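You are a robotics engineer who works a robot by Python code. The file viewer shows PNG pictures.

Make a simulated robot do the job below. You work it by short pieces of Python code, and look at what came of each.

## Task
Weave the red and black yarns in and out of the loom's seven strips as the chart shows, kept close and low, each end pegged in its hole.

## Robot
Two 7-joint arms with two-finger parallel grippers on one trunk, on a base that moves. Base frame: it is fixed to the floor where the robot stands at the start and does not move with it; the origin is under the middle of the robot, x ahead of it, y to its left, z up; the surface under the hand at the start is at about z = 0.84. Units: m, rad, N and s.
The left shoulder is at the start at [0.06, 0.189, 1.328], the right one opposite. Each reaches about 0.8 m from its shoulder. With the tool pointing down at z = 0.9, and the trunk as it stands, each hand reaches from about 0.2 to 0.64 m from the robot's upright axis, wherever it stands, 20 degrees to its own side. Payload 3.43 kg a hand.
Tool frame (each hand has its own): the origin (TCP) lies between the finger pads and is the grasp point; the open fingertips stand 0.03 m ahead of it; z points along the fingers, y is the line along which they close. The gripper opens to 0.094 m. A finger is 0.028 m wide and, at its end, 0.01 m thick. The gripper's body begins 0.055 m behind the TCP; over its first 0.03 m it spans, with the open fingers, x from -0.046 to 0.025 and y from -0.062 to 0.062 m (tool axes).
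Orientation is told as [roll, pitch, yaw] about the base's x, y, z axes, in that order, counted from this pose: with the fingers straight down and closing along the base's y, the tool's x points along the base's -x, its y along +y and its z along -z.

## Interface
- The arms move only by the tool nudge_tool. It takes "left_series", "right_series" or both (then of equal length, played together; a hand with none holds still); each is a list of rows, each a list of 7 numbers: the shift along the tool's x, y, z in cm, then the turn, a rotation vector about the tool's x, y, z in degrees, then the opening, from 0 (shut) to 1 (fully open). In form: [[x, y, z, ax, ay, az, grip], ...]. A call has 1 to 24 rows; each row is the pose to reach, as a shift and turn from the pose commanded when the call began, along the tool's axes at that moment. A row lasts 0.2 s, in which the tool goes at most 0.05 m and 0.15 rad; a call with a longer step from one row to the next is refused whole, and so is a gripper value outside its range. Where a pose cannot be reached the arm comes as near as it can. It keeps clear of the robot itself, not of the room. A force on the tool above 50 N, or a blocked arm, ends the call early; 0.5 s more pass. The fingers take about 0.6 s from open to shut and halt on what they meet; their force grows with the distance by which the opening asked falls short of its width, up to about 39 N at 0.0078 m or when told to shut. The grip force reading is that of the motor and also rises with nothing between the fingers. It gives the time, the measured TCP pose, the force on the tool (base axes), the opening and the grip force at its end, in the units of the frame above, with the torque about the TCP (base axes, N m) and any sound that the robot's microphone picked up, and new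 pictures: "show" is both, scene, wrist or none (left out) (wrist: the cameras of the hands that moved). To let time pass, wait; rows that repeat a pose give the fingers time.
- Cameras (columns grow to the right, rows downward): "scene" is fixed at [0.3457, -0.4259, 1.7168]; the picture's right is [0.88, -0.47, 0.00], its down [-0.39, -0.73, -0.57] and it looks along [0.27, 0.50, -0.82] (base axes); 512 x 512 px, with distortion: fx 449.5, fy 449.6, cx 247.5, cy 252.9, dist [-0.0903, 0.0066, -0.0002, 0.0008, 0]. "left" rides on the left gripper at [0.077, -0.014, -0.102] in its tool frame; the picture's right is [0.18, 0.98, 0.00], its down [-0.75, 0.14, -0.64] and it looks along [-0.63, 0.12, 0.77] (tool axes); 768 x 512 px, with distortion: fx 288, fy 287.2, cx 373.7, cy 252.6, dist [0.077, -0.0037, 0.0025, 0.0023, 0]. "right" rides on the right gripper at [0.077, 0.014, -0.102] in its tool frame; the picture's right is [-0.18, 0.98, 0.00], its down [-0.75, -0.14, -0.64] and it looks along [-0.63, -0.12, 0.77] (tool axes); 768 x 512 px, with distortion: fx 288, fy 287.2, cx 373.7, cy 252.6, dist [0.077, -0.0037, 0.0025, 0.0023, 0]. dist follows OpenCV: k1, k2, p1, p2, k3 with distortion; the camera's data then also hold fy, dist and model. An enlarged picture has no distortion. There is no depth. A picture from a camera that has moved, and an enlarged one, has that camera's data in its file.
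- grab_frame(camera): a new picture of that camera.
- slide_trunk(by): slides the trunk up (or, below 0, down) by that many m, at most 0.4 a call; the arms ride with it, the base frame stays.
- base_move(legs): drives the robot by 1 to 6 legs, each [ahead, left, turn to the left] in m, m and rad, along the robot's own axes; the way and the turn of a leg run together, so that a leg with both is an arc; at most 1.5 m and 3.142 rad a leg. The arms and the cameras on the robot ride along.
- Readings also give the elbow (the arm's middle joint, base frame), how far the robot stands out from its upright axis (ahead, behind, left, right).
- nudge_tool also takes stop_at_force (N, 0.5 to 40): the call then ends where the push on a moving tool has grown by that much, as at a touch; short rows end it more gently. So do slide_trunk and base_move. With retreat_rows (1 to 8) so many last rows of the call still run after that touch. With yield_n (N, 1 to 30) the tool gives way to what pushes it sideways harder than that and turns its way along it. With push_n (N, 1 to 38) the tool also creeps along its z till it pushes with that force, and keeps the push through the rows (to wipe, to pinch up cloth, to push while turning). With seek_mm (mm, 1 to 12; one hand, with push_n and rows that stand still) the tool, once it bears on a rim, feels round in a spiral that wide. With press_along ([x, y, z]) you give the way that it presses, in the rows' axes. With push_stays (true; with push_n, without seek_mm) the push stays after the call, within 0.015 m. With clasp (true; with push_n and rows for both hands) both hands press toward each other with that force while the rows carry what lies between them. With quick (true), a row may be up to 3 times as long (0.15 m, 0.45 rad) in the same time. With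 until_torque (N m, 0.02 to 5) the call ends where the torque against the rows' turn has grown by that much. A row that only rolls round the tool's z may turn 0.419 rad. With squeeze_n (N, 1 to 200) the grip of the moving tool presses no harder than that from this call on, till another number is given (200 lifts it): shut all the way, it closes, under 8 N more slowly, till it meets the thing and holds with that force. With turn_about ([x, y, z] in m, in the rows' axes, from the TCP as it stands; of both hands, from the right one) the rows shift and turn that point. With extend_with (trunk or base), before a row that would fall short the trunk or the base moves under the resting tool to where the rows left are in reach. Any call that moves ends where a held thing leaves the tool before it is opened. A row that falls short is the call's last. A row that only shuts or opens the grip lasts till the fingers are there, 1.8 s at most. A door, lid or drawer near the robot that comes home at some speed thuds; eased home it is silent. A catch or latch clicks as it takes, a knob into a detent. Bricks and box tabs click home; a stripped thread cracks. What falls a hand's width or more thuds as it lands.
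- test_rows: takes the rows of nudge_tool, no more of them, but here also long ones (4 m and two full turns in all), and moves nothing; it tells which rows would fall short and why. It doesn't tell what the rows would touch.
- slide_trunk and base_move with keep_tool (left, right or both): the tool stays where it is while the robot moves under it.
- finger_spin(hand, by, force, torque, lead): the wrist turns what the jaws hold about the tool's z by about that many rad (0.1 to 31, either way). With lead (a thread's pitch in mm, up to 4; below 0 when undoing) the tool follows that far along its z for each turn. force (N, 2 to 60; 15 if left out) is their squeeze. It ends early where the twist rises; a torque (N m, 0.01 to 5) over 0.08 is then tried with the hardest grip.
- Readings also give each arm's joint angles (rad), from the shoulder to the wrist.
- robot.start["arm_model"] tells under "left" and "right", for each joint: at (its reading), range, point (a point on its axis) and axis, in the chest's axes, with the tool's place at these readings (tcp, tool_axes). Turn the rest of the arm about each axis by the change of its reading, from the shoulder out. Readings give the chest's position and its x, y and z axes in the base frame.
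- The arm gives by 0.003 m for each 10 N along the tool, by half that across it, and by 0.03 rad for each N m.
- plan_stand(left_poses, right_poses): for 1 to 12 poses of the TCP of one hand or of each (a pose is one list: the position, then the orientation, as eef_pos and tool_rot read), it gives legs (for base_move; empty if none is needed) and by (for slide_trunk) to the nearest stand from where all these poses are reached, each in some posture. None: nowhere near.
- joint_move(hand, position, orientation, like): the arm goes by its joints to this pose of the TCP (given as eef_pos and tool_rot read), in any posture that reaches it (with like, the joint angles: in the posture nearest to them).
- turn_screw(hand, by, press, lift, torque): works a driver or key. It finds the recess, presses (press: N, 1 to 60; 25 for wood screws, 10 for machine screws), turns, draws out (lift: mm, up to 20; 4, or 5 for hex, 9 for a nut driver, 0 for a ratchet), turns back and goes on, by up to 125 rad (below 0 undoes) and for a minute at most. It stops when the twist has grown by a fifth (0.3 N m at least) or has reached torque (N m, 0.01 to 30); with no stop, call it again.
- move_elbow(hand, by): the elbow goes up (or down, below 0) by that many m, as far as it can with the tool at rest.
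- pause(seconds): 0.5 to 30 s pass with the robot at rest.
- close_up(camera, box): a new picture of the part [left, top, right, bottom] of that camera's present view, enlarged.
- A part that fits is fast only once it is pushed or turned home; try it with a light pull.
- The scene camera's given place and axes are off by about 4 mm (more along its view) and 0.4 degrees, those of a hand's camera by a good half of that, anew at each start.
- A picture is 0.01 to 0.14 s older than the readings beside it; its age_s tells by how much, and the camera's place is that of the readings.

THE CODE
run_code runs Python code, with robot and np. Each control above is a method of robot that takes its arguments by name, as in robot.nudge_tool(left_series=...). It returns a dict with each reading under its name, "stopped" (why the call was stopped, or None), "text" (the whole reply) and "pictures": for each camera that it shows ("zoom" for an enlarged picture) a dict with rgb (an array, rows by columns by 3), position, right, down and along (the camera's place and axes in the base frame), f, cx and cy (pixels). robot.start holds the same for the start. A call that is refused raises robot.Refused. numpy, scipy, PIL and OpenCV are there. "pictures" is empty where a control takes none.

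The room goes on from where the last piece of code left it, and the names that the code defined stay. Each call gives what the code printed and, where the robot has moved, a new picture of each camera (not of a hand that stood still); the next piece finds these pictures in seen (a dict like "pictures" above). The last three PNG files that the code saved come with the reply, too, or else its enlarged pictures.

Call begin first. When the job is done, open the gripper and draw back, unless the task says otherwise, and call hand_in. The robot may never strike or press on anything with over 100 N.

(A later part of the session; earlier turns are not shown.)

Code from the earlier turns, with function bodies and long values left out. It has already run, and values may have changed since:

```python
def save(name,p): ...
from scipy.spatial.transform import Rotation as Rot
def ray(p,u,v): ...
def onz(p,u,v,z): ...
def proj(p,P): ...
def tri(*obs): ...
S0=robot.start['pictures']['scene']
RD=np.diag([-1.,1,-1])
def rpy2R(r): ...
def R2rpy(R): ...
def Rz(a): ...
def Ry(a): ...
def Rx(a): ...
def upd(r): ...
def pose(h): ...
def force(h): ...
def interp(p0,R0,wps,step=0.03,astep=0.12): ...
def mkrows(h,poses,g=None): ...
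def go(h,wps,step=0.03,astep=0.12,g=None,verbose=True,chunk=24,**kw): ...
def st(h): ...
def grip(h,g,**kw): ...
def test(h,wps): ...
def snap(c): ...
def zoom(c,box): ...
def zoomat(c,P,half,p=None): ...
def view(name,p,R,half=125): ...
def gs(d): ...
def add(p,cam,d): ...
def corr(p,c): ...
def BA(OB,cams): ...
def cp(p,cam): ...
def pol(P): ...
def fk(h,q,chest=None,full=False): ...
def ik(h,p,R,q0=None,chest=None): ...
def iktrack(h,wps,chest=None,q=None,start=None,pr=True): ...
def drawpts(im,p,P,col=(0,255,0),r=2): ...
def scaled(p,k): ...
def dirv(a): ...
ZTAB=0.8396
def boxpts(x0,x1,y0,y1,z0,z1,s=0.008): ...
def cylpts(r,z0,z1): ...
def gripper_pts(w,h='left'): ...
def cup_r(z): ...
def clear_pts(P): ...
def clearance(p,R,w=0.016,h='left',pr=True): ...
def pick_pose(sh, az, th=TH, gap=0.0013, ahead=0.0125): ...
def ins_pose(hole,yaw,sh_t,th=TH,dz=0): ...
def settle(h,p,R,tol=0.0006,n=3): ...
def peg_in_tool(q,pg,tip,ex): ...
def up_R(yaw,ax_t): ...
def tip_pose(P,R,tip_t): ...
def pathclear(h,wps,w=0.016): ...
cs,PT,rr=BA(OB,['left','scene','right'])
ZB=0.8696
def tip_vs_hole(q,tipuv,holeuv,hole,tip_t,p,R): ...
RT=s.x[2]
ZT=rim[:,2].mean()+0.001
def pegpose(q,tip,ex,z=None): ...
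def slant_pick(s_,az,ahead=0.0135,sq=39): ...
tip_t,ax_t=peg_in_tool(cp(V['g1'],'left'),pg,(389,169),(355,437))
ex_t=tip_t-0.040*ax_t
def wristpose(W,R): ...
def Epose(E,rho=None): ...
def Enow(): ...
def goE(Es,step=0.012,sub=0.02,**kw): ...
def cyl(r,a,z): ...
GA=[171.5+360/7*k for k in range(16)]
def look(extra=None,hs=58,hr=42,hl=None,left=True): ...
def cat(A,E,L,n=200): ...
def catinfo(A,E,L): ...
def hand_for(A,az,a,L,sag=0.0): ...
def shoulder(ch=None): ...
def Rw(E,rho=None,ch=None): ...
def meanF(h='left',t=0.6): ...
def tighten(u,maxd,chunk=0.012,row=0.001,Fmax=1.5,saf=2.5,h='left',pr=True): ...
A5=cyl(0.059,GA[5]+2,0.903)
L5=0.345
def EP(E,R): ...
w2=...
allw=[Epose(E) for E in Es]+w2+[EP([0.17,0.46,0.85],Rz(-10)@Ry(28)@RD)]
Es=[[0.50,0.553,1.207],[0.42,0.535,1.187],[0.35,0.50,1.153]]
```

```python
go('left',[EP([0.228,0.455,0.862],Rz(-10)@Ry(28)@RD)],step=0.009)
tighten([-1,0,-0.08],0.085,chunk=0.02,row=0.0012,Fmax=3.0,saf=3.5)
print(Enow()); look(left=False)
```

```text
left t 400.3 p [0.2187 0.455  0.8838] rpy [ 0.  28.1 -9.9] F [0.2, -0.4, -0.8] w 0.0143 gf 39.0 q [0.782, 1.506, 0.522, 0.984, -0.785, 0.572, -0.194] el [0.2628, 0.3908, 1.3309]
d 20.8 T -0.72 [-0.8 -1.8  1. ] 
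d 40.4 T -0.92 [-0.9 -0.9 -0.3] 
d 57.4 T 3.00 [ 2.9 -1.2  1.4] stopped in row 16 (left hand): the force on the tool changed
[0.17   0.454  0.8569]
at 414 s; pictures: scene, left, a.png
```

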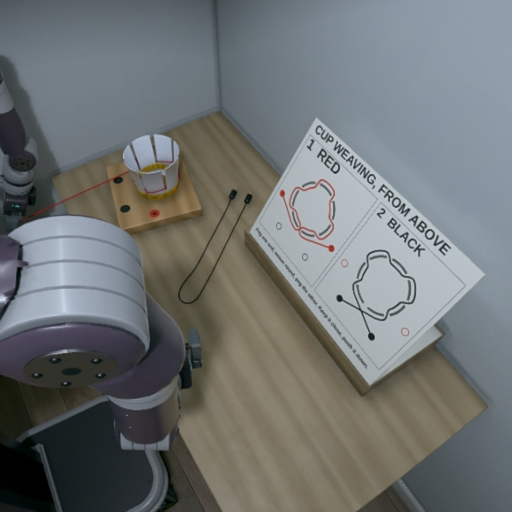

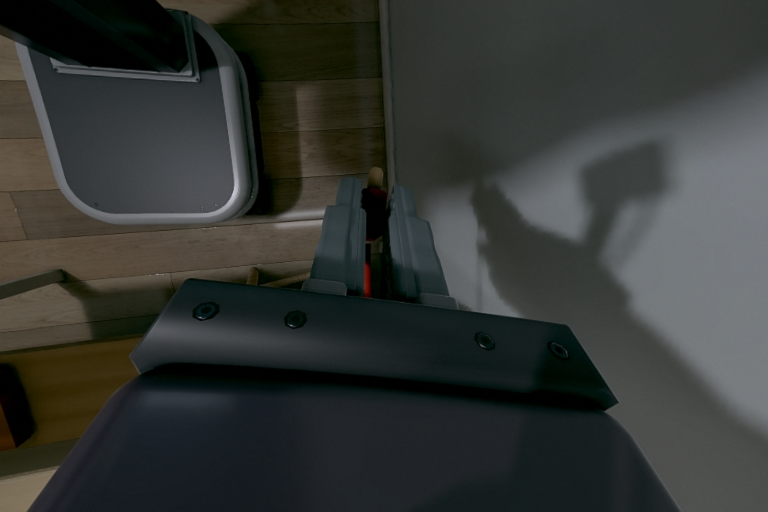

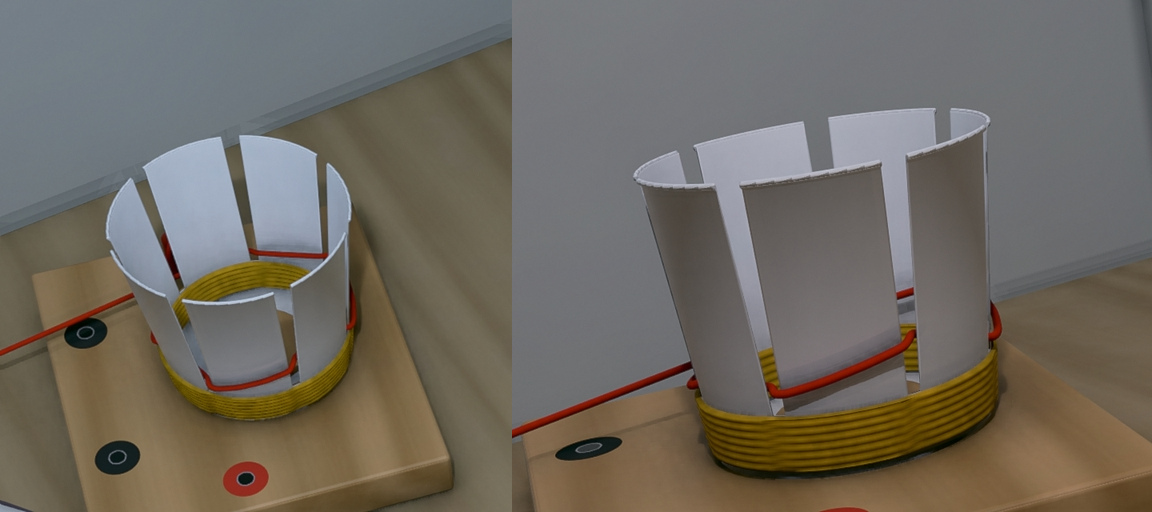

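```python
RHO=-30
A5=cyl(0.059,GA[5]+3,0.903); L5=0.372
wps=[EP([0.20,0.455,0.88],Rz(-10)@Ry(28)@RD),EP([0.215,0.46,0.98],Rz(-10)@Ry(25)@RD),EP([0.26,0.465,1.09],Rz(-5)@Ry(12)@RD),Epose(hand_for(A5,167,0.10,L5,0.003)),Epose(hand_for(A5,155,0.04,L5))]
for w in wps: catinfo(A5,w[0]+w[1]@ex_t,L5)
m=pathclear('left',wps); r=test('left',wps)
if 'short' not in r['text'] and m['wall']>0.025:
    go('left',wps,step=0.01,astep=0.06)
    goE([cyl(0.10,144,1.243),cyl(0.04,146,1.249)],step=0.006)
    upd(robot.pause(seconds=1.0)); look()
```

```text
a 0.270 zmin 0.833 rim crossing [ 0.059 71.643  0.903] dist 0.000 slack 0.024
a 0.222 zmin 0.870 rim crossing [  0.32  167.143   0.978] dist 0.331 slack 0.031
a 0.174 zmin 0.896 rim crossing [  0.205 159.741   0.979] dist 0.211 slack 0.029
a 0.096 zmin 0.903 rim crossing [  0.129 139.848   0.979] dist 0.120 slack 0.025
a 0.040 zmin 0.903 rim crossing [  0.096 117.232   0.978] dist 0.069 slack 0.018
{'cup': 163, 'wall': 55, 'back': 356, 'base': 165, 'table': 14}
every row is in reach
left t 426.0 p [0.4216 0.4906 1.2507] rpy [ 4.7 -7.6  8.4] F [-0.6, 0.9, 0.0] w 0.0143 gf 39.1 q [0.698, 0.574, 0.286, 1.543, 0.002, 0.581, -0.548] el [0.2355, 0.3358, 1.6326]
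E [0.4959 0.4104 1.2491] pol [  0.039 146.285   1.249] F [-0.3, -0.4, -0.6] q [0.492, 0.532, 0.295, 1.567, 0.003, 0.559, -0.546] w 0.0143
at 432 s; pictures: scene, left, a.png
```

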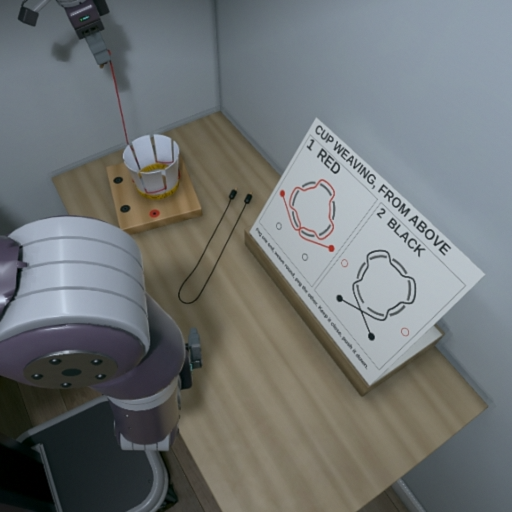

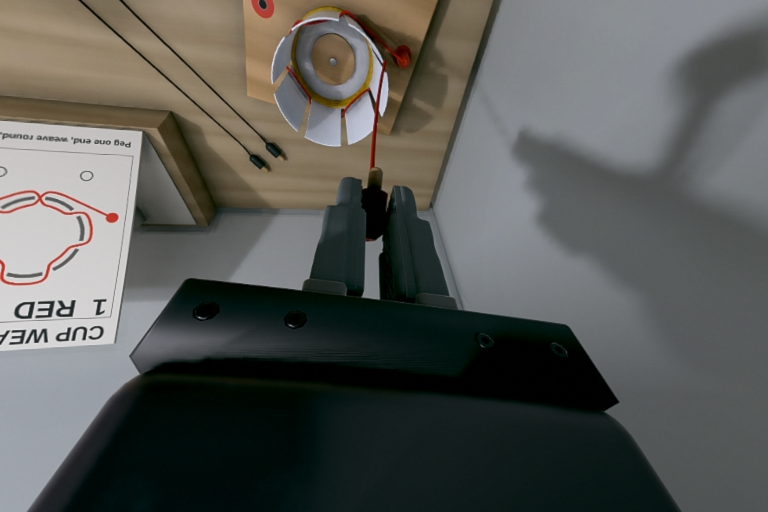

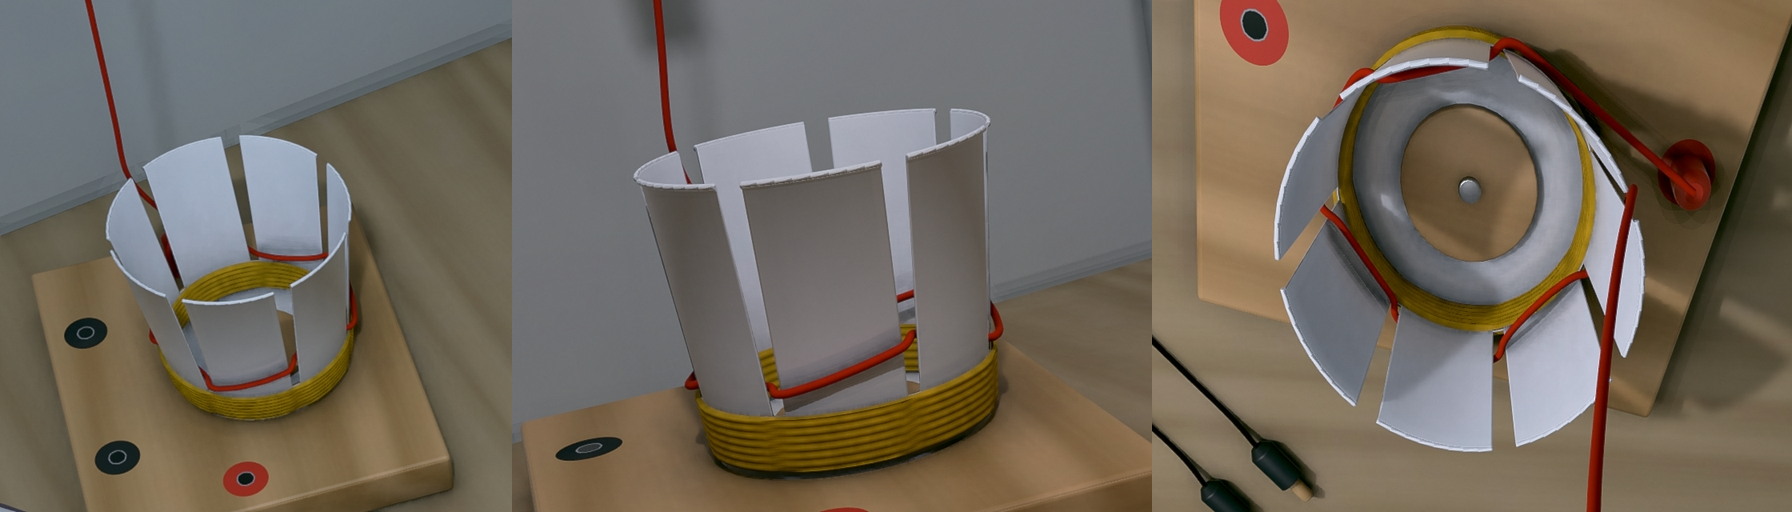

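```python
goE([cyl(0.018,120,1.255)],step=0.005)
upd(robot.pause(seconds=1.0)); look()
```

```text
E [0.519  0.4047 1.2556] pol [  0.018 120.391   1.256] F [-0.7, 0.0, 0.5] q [0.461, 0.565, 0.274, 1.511, 0.014, 0.581, -0.553] w 0.0143
at 435 s; pictures: scene, left, a.png
```

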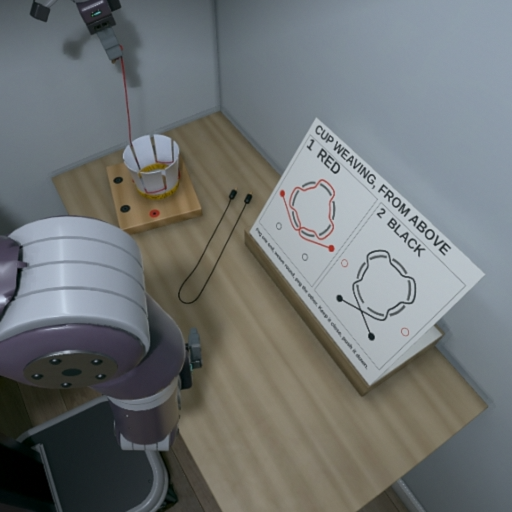

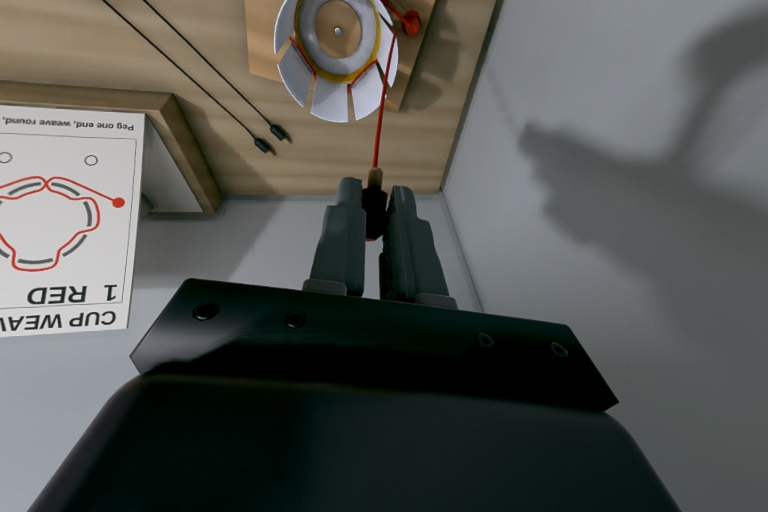

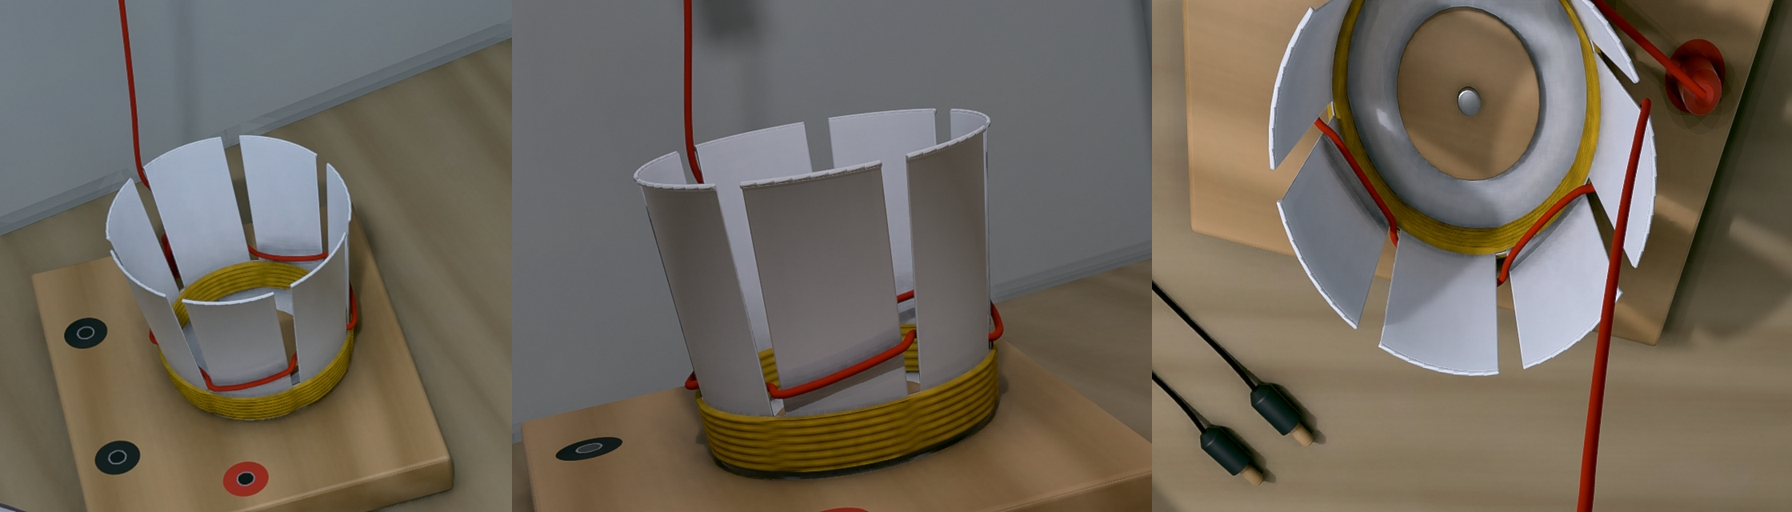

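```python
goE([[0.495,0.36,1.244],[0.462,0.352,1.222]],step=0.005)
upd(robot.pause(seconds=1.0)); look()
```

```text
E [0.4614 0.3518 1.2215] pol [  0.076 208.992   1.222] F [-0.4, -0.1, 0.1] q [0.408, 0.487, 0.351, 1.676, -0.003, 0.569, -0.545] w 0.0143
at 440 s; pictures: scene, left, a.png
```

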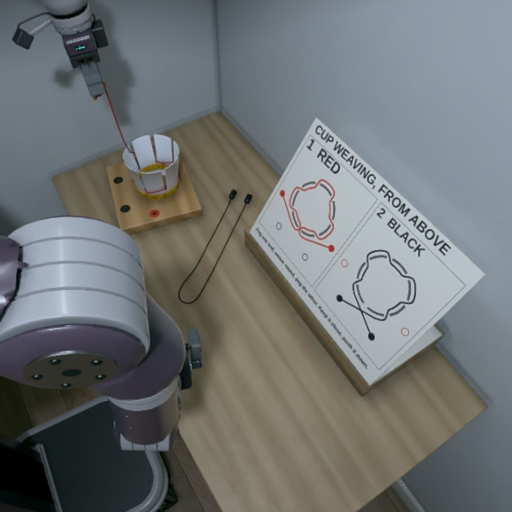

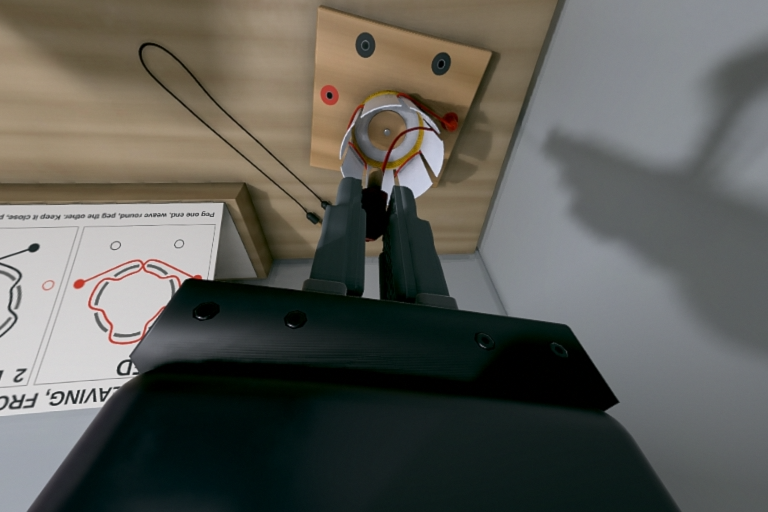

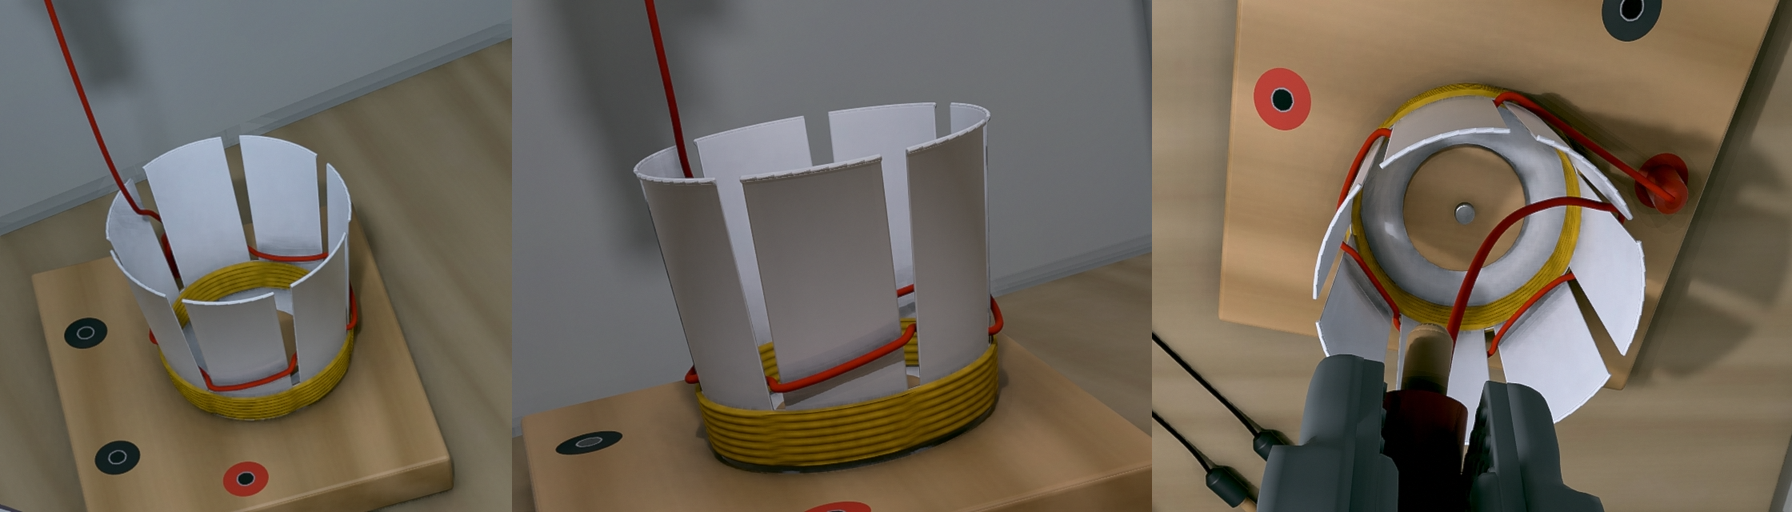

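```python
goE([[0.42,0.385,1.218],[0.36,0.39,1.185]],step=0.006)
upd(robot.pause(seconds=1.0)); look()
```

```text
E [0.3609 0.3903 1.1847] pol [  0.167 179.473   1.185] F [-0.2, -0.9, 0.2] q [0.62, 0.403, 0.471, 1.866, 0.007, 0.398, -0.559] w 0.0143
at 446 s; pictures: scene, left, a.png
```

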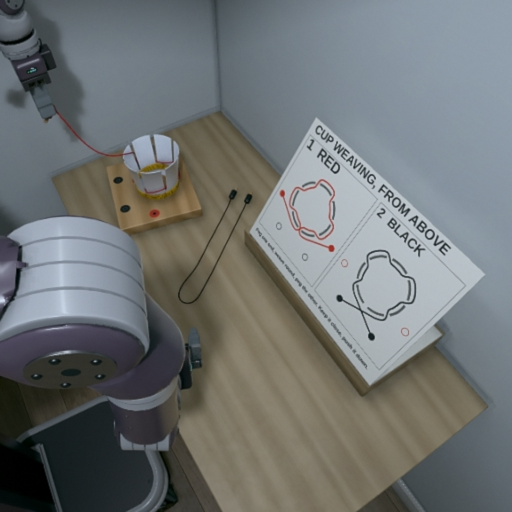

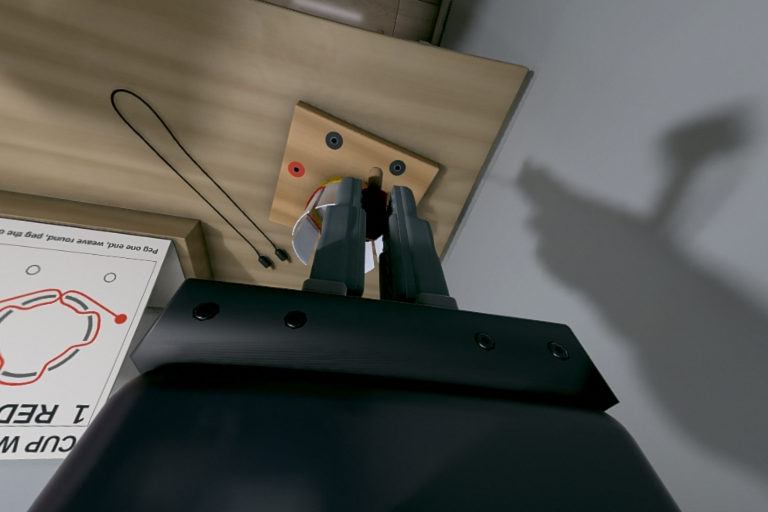

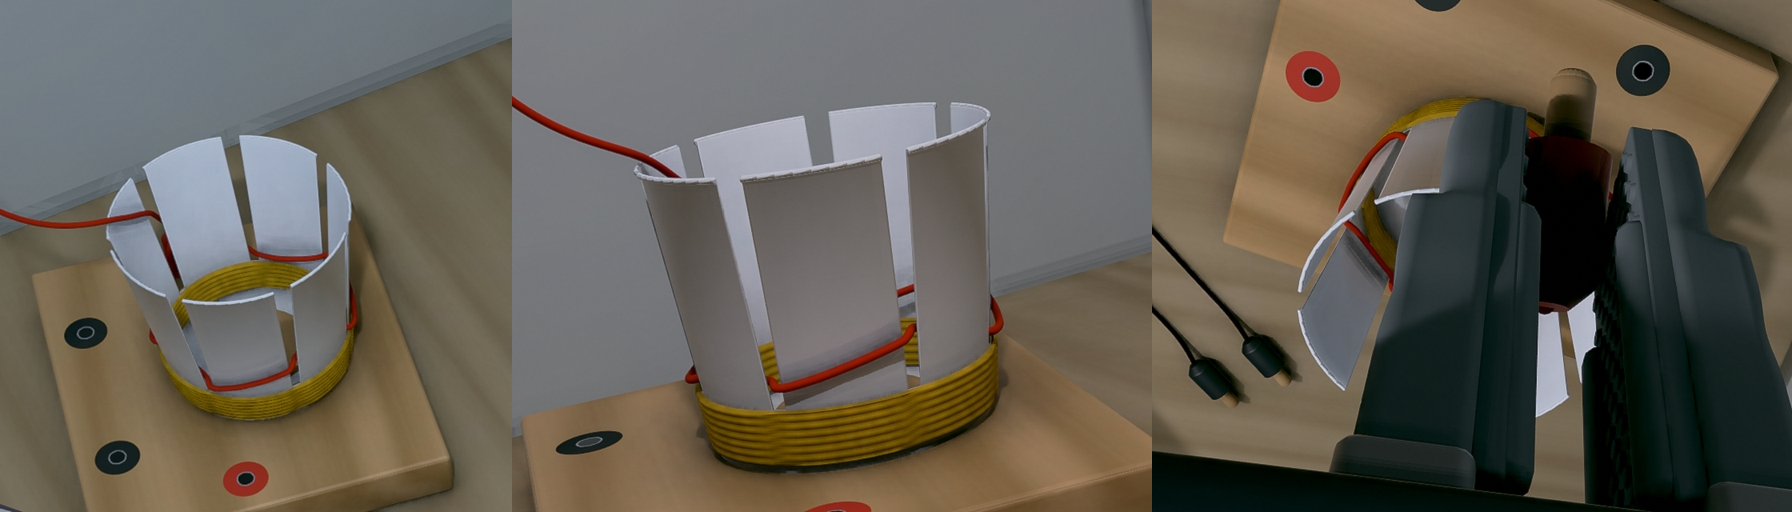

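```python
goE([[0.335,0.36,1.155],[0.345,0.315,1.145]],step=0.005)
upd(robot.pause(seconds=1.0)); look(left=False)
```

```text
E [0.3443 0.315  1.1449] pol [  0.198 201.861   1.145] F [-0.9, -0.9, -0.2] q [0.45, 0.387, 0.592, 1.983, 0.014, 0.18, -0.56] w 0.0143
at 451 s; pictures: scene, left, a.png
```

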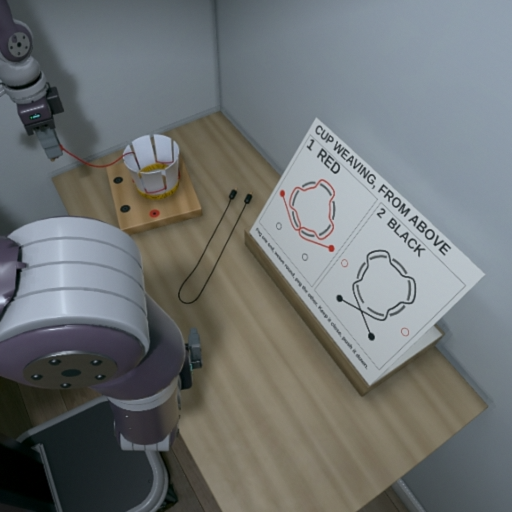

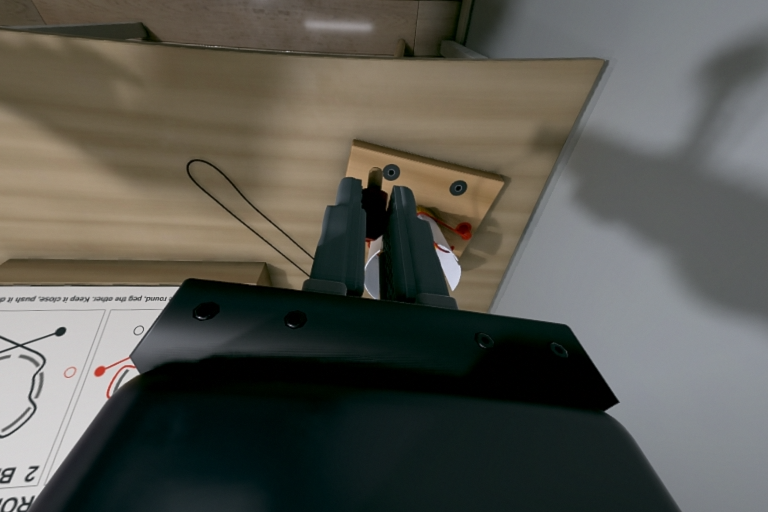

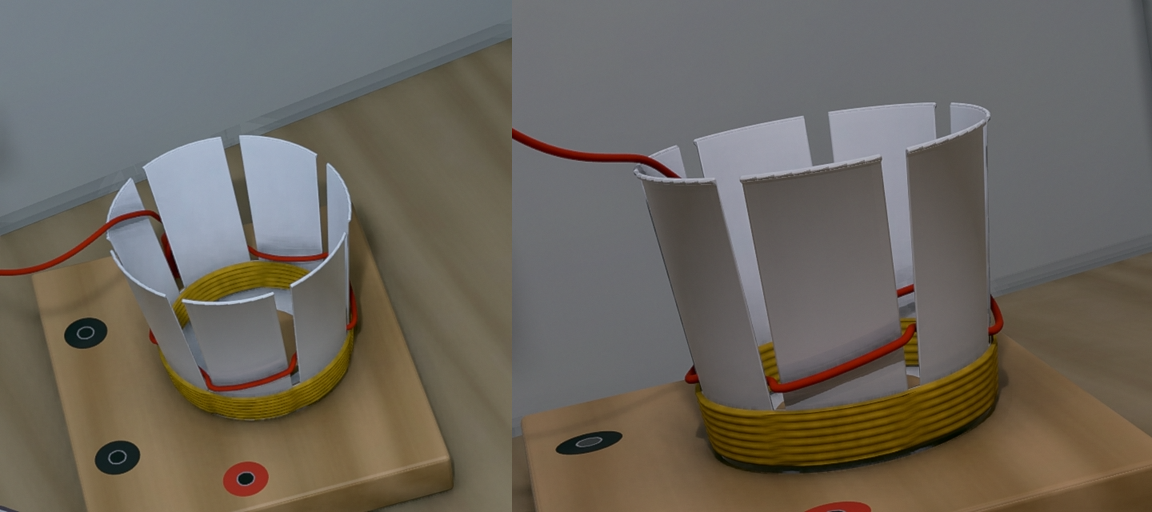

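```python
wps=[EP([0.365,0.285,1.145],Rz(20)@Ry(5)@RD),EP([0.395,0.26,1.145],Rz(50)@Ry(8)@RD)]
iktrack('left',wps)
go('left',wps,step=0.005,astep=0.08)
upd(robot.pause(seconds=1.0)); look(left=False)
```

```text
[0.349 0.279 1.162] q [0.31 0.45 0.54 1.9  0.01 0.33 0.03] err 0.0000 0.000 wrist [0.366 0.285 1.367]
[0.385 0.248 1.163] q [0.23 0.53 0.48 1.8  0.2  0.44 0.46] err 0.0000 0.000 wrist [0.403 0.27  1.366]
left t 455.5 p [0.3851 0.2476 1.1636] rpy [ 0.1  7.6 49.7] F [0.2, -0.3, -0.5] w 0.0143 gf 39.1 q [0.229, 0.518, 0.489, 1.815, 0.192, 0.431, 0.459] el [0.2862, 0.2424, 1.6141]
at 457 s; pictures: scene, left, a.png
```

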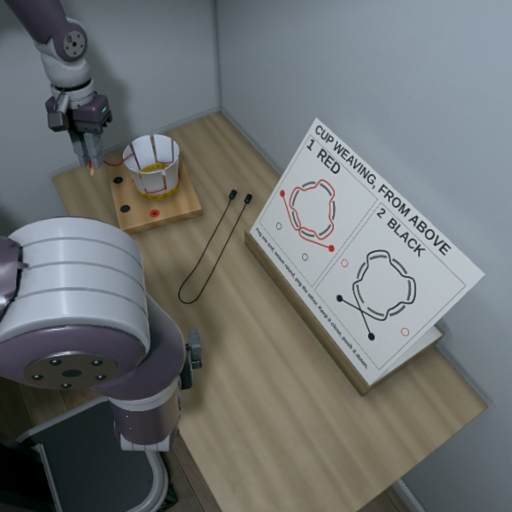

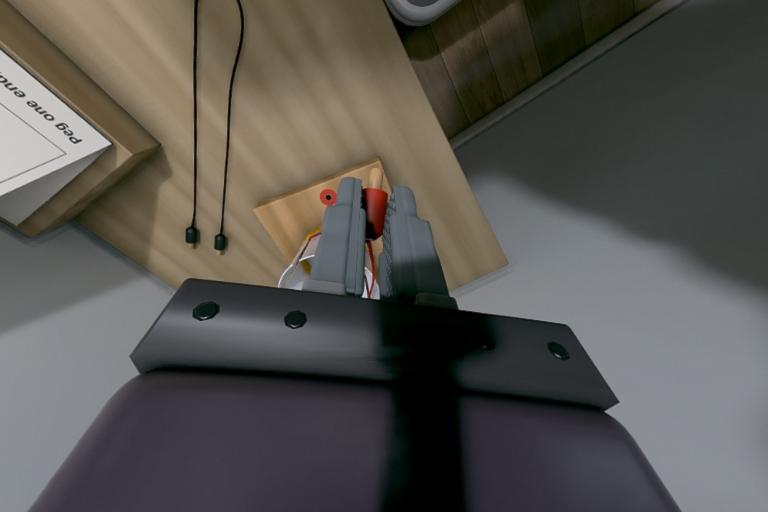

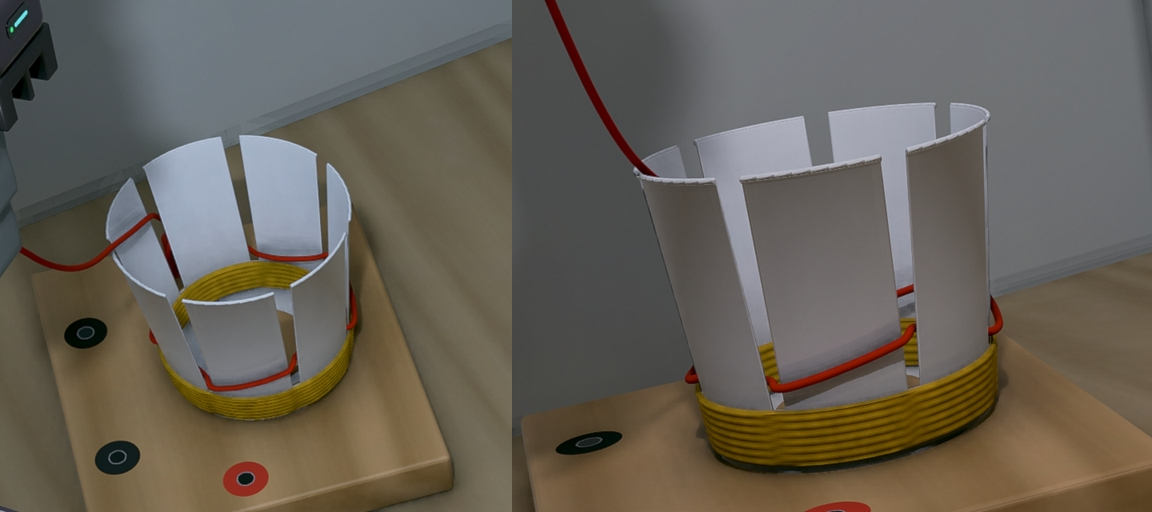

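```python
wps=[EP([0.36,0.31,1.135],Rz(45)@Ry(12)@RD),EP([0.35,0.335,1.10],Rz(40)@Ry(15)@RD)]
go('left',wps,step=0.005,astep=0.08)
upd(robot.pause(seconds=1.0)); look(left=False)
```

```text
left t 461.5 p [0.3407 0.3258 1.1198] rpy [-0.2 15.1 40. ] F [0.0, -0.8, -0.7] w 0.0143 gf 39.1 q [0.494, 0.675, 0.51, 1.7, 0.113, 0.515, 0.098] el [0.2879, 0.3142, 1.5697]
at 463 s; pictures: scene, left, a.png
```

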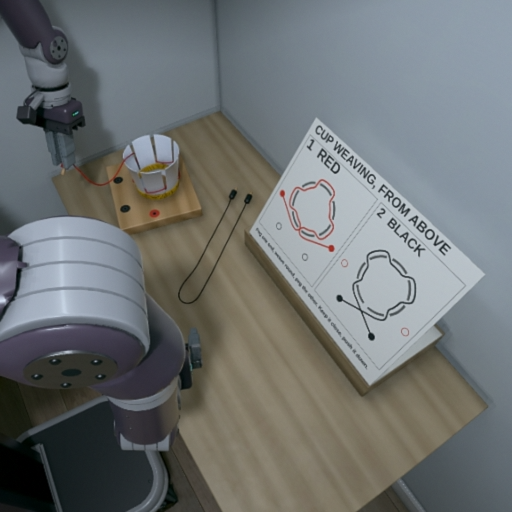

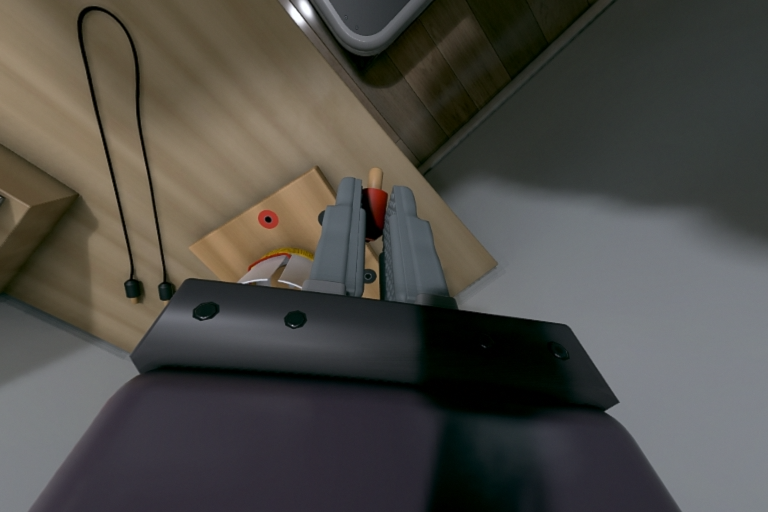

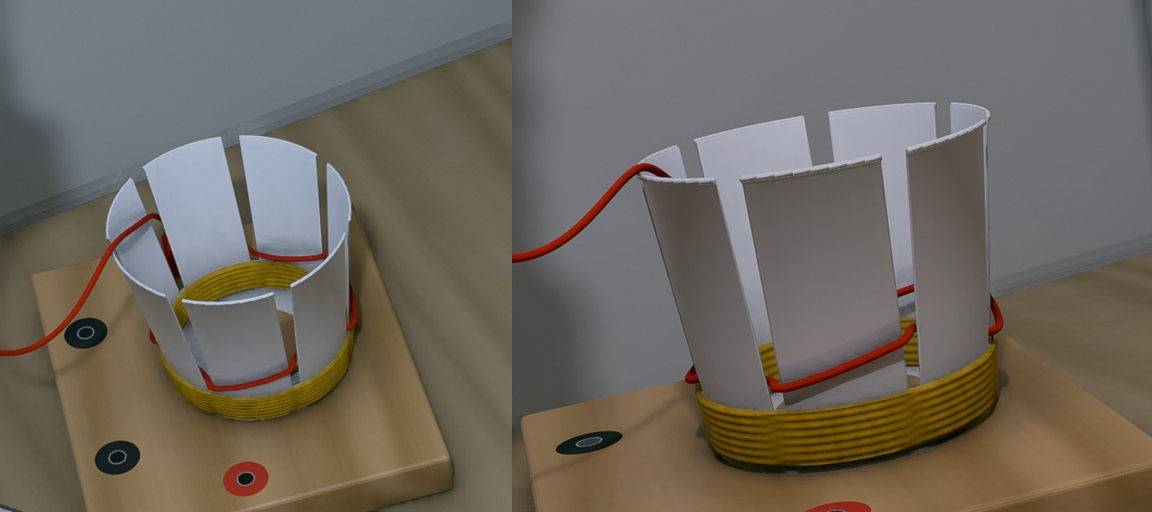

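```python
def look2(P,hs=16,hr=14,name='a.png',marks=None):
    out=[]
    for c,h in (('scene',hs),('right',hr)):
        f=cp(S0,'scene') if c=='scene' else cp(snap('right'),'right')
        z=cp(zoomat(c,P,h,f),c); im=z['rgb'].copy()
        if marks is not None: drawpts(im,z,marks)
        if c=='right': im=im[::-1,::-1][:,128:640]
        out.append(im)
    save(name,np.hstack(out))
look2(cyl(RT,GA[0],ZT))
```

```text
at 463 s; pictures: a.png
```

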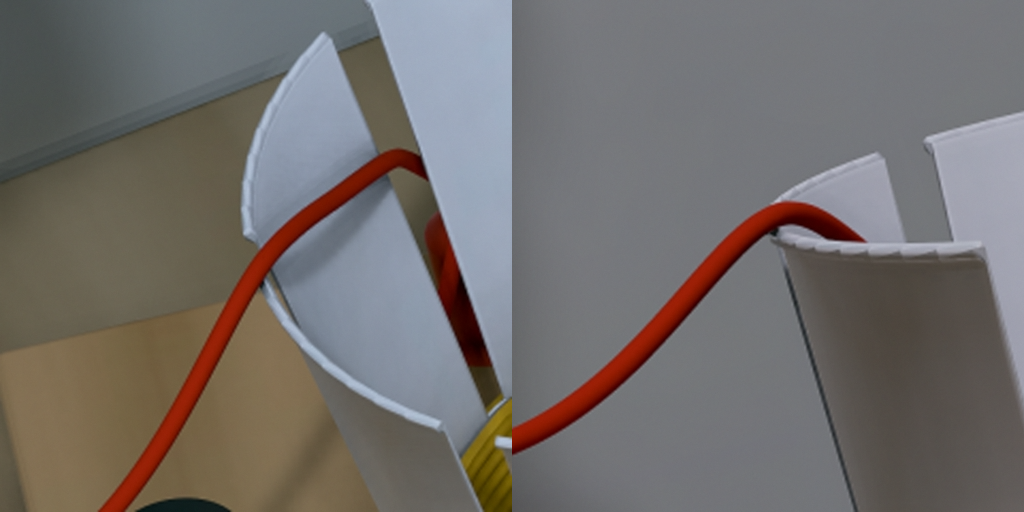

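```python
wps=[EP([0.33,0.37,1.115],Rz(40)@Ry(15)@RD),EP([0.325,0.41,1.115],Rz(35)@Ry(15)@RD)]
go('left',wps,step=0.004,astep=0.08)
upd(robot.pause(seconds=1.0)); look(left=False)
```

```text
left t 467.6 p [0.3127 0.403  1.1337] rpy [ 0.2 15.4 35.4] F [0.3, 0.0, 0.1] w 0.0143 gf 39.4 q [0.691, 0.684, 0.466, 1.649, -0.035, 0.606, -0.042] el [0.2582, 0.3546, 1.5739]
at 469 s; pictures: scene, left, a.png
```

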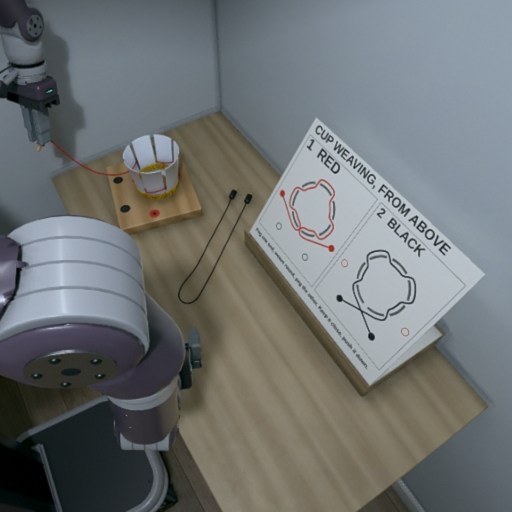

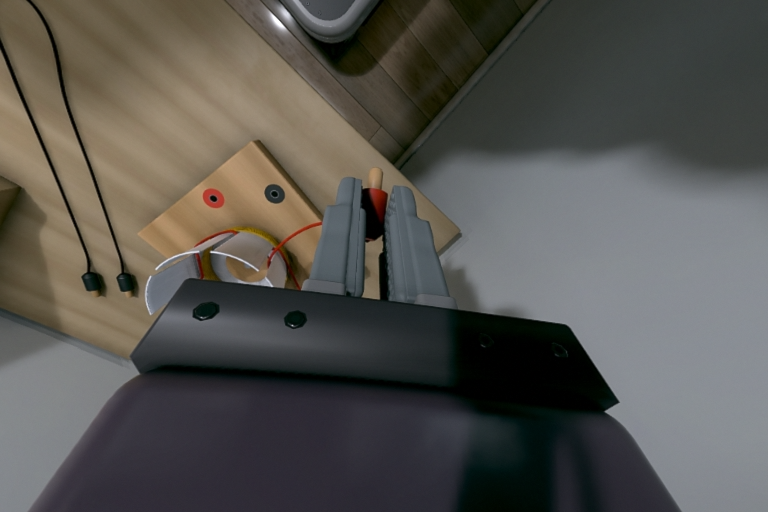

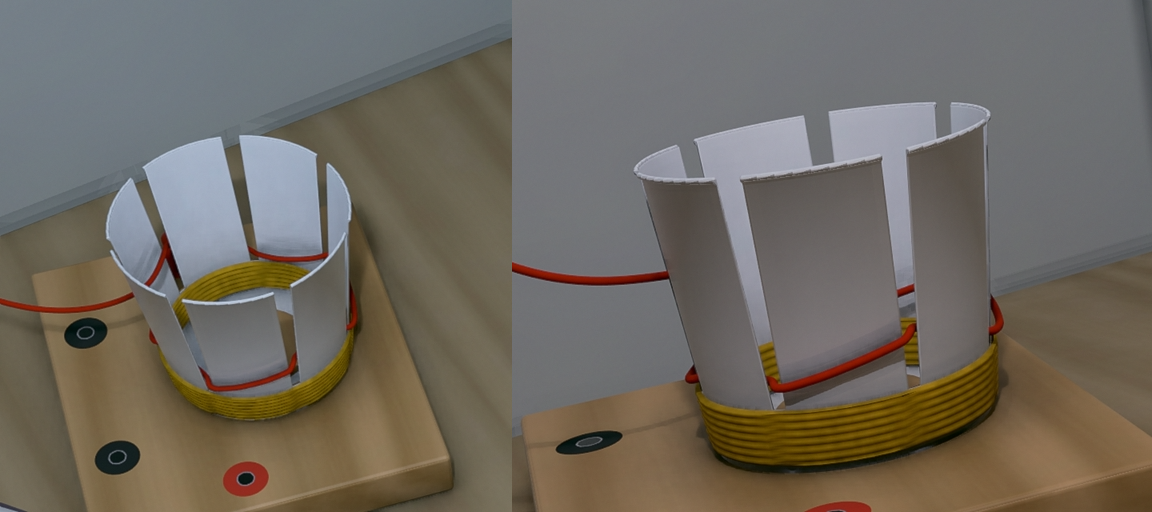

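```python
Rq=Rz(15)@Ry(28)@RD
wps=[EP([0.31,0.38,1.03],Rz(25)@Ry(22)@RD),EP([0.275,0.35,0.93],Rq),EP([0.262,0.345,0.84],Rq)]
u=dirv(195)+[0,0,-0.29]; u/=np.linalg.norm(u)
iktrack('left',wps+[EP(np.array([0.262,0.345,0.84])+0.07*u,Rq)]); r=test('left',wps+[EP(np.array([0.262,0.345,0.84])+0.07*u,Rq)])
F,B=gripper_pts(0.016); p,R=wps[-1]; P=np.vstack([F,B])@R.T+p
low=P[P[:,2]<ZTAB+0.008]; print('low pts max x',low[:,0].max())
if 'short' not in r['text']:
    go('left',wps,step=0.008,astep=0.06)
    look('b.png',left=False)
    tighten(u,0.07,chunk=0.02,row=0.001,Fmax=2.5,saf=3.0)
    print(Enow()); look(left=False)
```

```text
[0.3   0.375 1.052] q [ 0.62  0.95  0.49  1.49 -0.12  0.59 -0.07] err 0.0000 0.000 wrist [0.37  0.408 1.242]
[0.267 0.348 0.953] q [ 0.55  1.27  0.51  1.29 -0.26  0.55 -0.04] err 0.0000 0.000 wrist [0.36  0.373 1.134]
[0.254 0.343 0.863] q [ 0.56  1.61  0.43  1.02 -0.26  0.56 -0.04] err 0.0000 0.000 wrist [0.347 0.368 1.044]
[0.189 0.325 0.843] q [ 0.63  1.6   0.58  1.07 -0.46  0.39  0.1 ] err 0.0000 0.000 wrist [0.282 0.35  1.024]
every row is in reach
low pts max x 0.2634491988899075
left t 477.5 p [0.2527 0.3455 0.8625] rpy [ 0.1 27.8 15.4] F [-0.2, -0.1, 0.1] w 0.0143 gf 39.1 q [0.567, 1.593, 0.461, 1.018, -0.269, 0.552, -0.037] el [0.297, 0.341, 1.3129]
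d 19.9 T 0.78 [ 0.8  1.6 -1.3] 
d 39.0 T 1.12 [ 0.8  2.3 -0.7] 
d 45.9 T 3.32 [3.1 1.1 0.6] stopped in row 11 (left hand): the force on the tool changed
[0.2186 0.3361 0.8269]
at 494 s; pictures: scene, left, b.png, a.png
```

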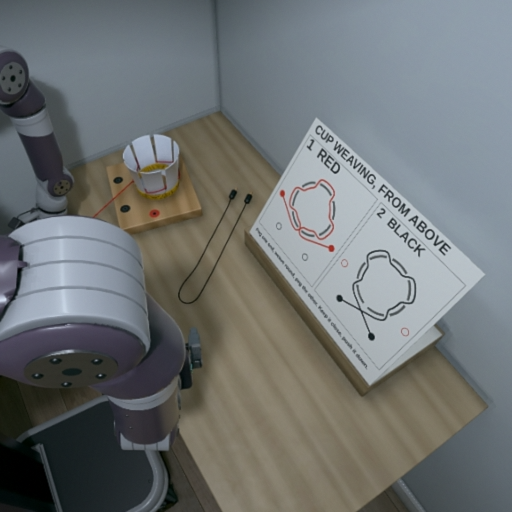

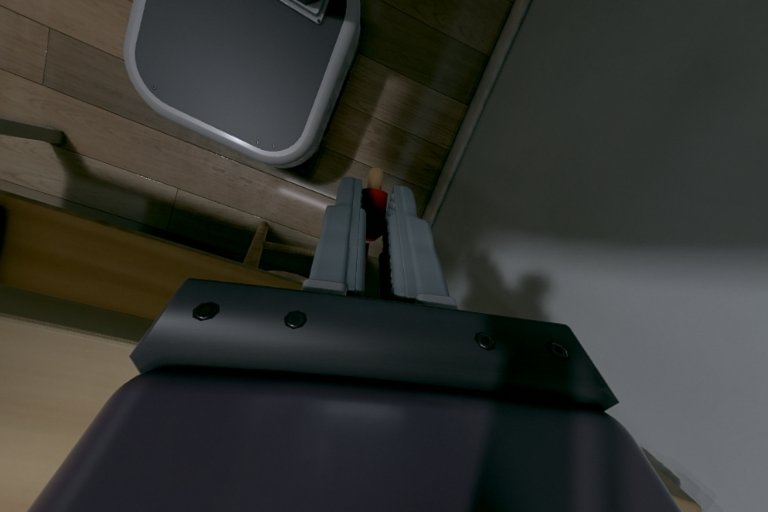

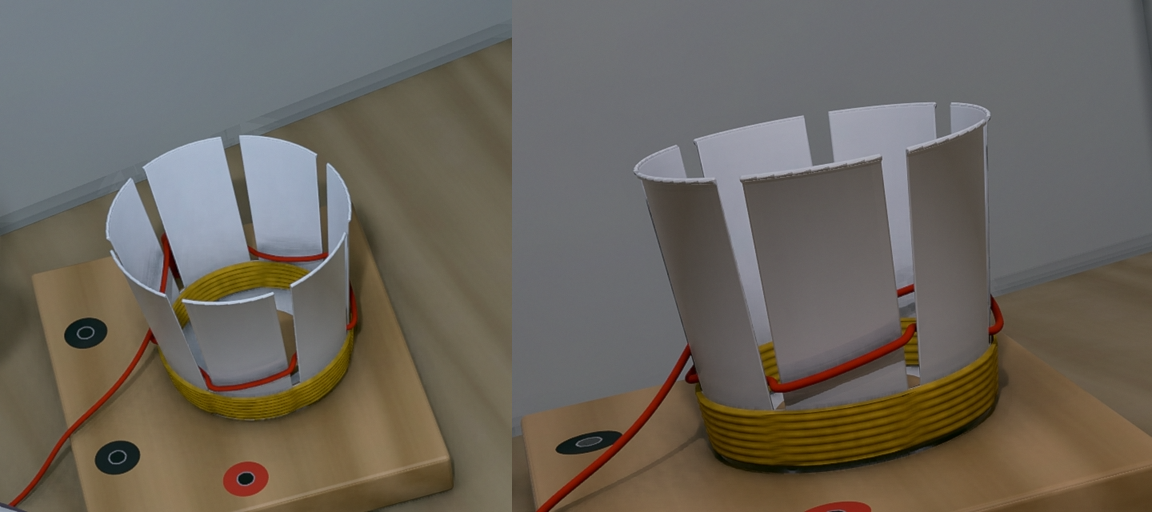

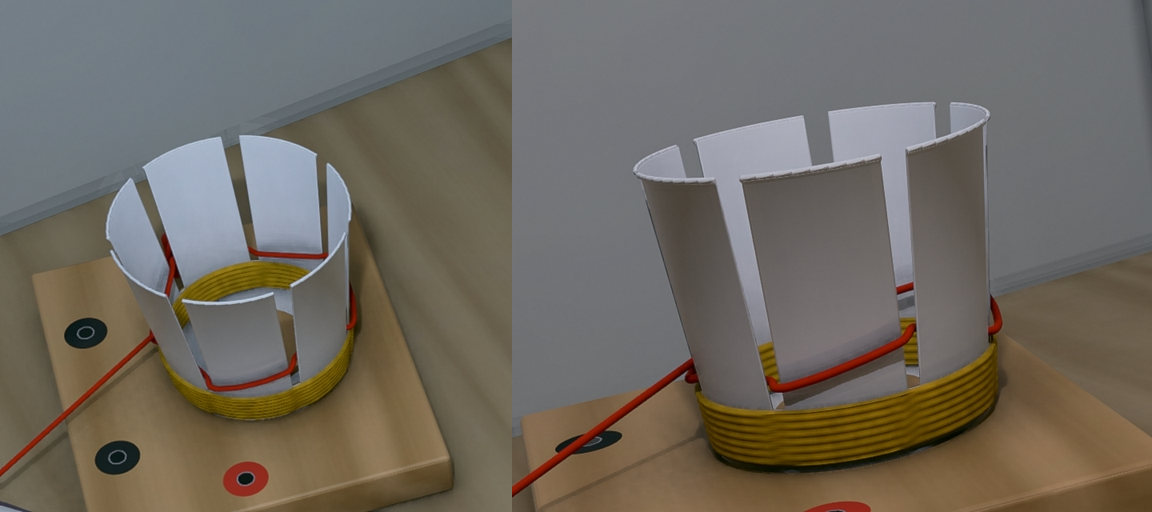

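```python
def TR(yaw,dirn,ang): return Rot.from_rotvec(-np.radians(ang)*dirv(dirn+90)).as_matrix()@Rz(yaw)@RD
print(np.abs(TR(15,195,28)-Rq).max())
RR=PT['RR'].copy(); RR[2]=ZB
Ri=up_R(52,ax_t)
G0p=cyl(0.059,GA[0],0.90)
wps=[EP([0.228,0.338,0.835],Rq),EP([0.232,0.335,0.885],Rq),EP(G0p+0.247*dirv(215)+[0,0,-0.012],TR(35,205,28)),EP(G0p+0.25*dirv(240)+[0,0,-0.015],TR(55,215,25)),EP(G0p+0.255*dirv(264)+[0,0,-0.018],TR(65,215,22))]
w2=[EP([0.455,0.18,0.91],TR(60,170,20)),EP([0.47,0.23,0.935],TR(55,100,25)),tip_pose([0.475,0.285,ZB+0.03],Ri,tip_t),tip_pose([RR[0],RR[1],ZB+0.008],Ri,tip_t)]
iktrack('left',wps+w2); pathclear('left',wps+w2); r=test('left',wps+w2)
for w in wps[1:]+w2: clearance(*w)
```

```text
2.2603645714929963e-16
[0.22  0.336 0.858] q [ 0.6   1.57  0.53  1.06 -0.35  0.46  0.02] err 0.0000 0.000 wrist [0.313 0.361 1.039]
[0.224 0.333 0.908] q [ 0.58  1.36  0.6   1.24 -0.36  0.43  0.04] err 0.0000 0.000 wrist [0.317 0.358 1.089]
[0.261 0.249 0.91 ] q [0.34 1.35 0.6  1.25 0.11 0.42 0.16] err 0.0000 0.000 wrist [0.349 0.29  1.091]
[0.341 0.171 0.907] q [0.09 1.41 0.51 1.13 0.44 0.52 0.44] err 0.0000 0.000 wrist [0.412 0.22  1.092]
[0.441 0.131 0.903] q [-0.03  1.66  0.23  0.81  0.32  0.78  0.89] err 0.0000 0.000 wrist [0.504 0.175 1.093]
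[0.452 0.163 0.927] q [-0.08  1.6   0.22  0.83 -0.04  0.84  1.16] err 0.0000 0.000 wrist [0.521 0.151 1.12 ]
[0.461 0.21  0.944] q [-0.15  1.36  0.51  0.93 -0.75  0.63  1.79] err 0.0000 0.000 wrist [0.476 0.124 1.13 ]
[0.46  0.266 0.938] q [-0.11  1.14  1.33  0.42 -1.87  0.67  2.8 ] err 0.0000 0.000 wrist [0.372 0.153 1.085]
[0.47  0.283 0.916] q [-0.05  1.29  1.23  0.35 -1.9   0.65  2.77] err 0.0000 0.000 wrist [0.382 0.171 1.063]
{'cup': 30, 'wall': 187, 'back': 241, 'base': 15, 'table': -15}
every row is in reach
fingers {'cup': 207, 'wall': 231, 'back': 553, 'base': 152, 'table': 35} body {'cup': 136, 'wall': 190, 'back': 442, 'base': 122, 'table': 97}
fingers {'cup': 198, 'wall': 311, 'back': 512, 'base': 123, 'table': 36} body {'cup': 130, 'wall': 261, 'back': 411, 'base': 95, 'table': 98}
fingers {'cup': 188, 'wall': 395, 'back': 434, 'base': 121, 'table': 32} body {'cup': 126, 'wall': 333, 'back': 349, 'base': 97, 'table': 97}
fingers {'cup': 175, 'wall': 445, 'back': 336, 'base': 136, 'table': 27} body {'cup': 125, 'wall': 386, 'back': 258, 'base': 115, 'table': 95}
fingers {'cup': 150, 'wall': 423, 'back': 324, 'base': 105, 'table': 52} body {'cup': 117, 'wall': 399, 'back': 241, 'base': 130, 'table': 118}
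fingers {'cup': 105, 'wall': 370, 'back': 328, 'base': 70, 'table': 68} body {'cup': 106, 'wall': 375, 'back': 288, 'base': 149, 'table': 129}
fingers {'cup': 47, 'wall': 311, 'back': 327, 'base': 37, 'table': 67} body {'cup': 86, 'wall': 322, 'back': 327, 'base': 98, 'table': 88}
fingers {'cup': 30, 'wall': 295, 'back': 317, 'base': 15, 'table': 45} body {'cup': 60, 'wall': 306, 'back': 317, 'base': 71, 'table': 66}
at 498 s; pictures: scene
```

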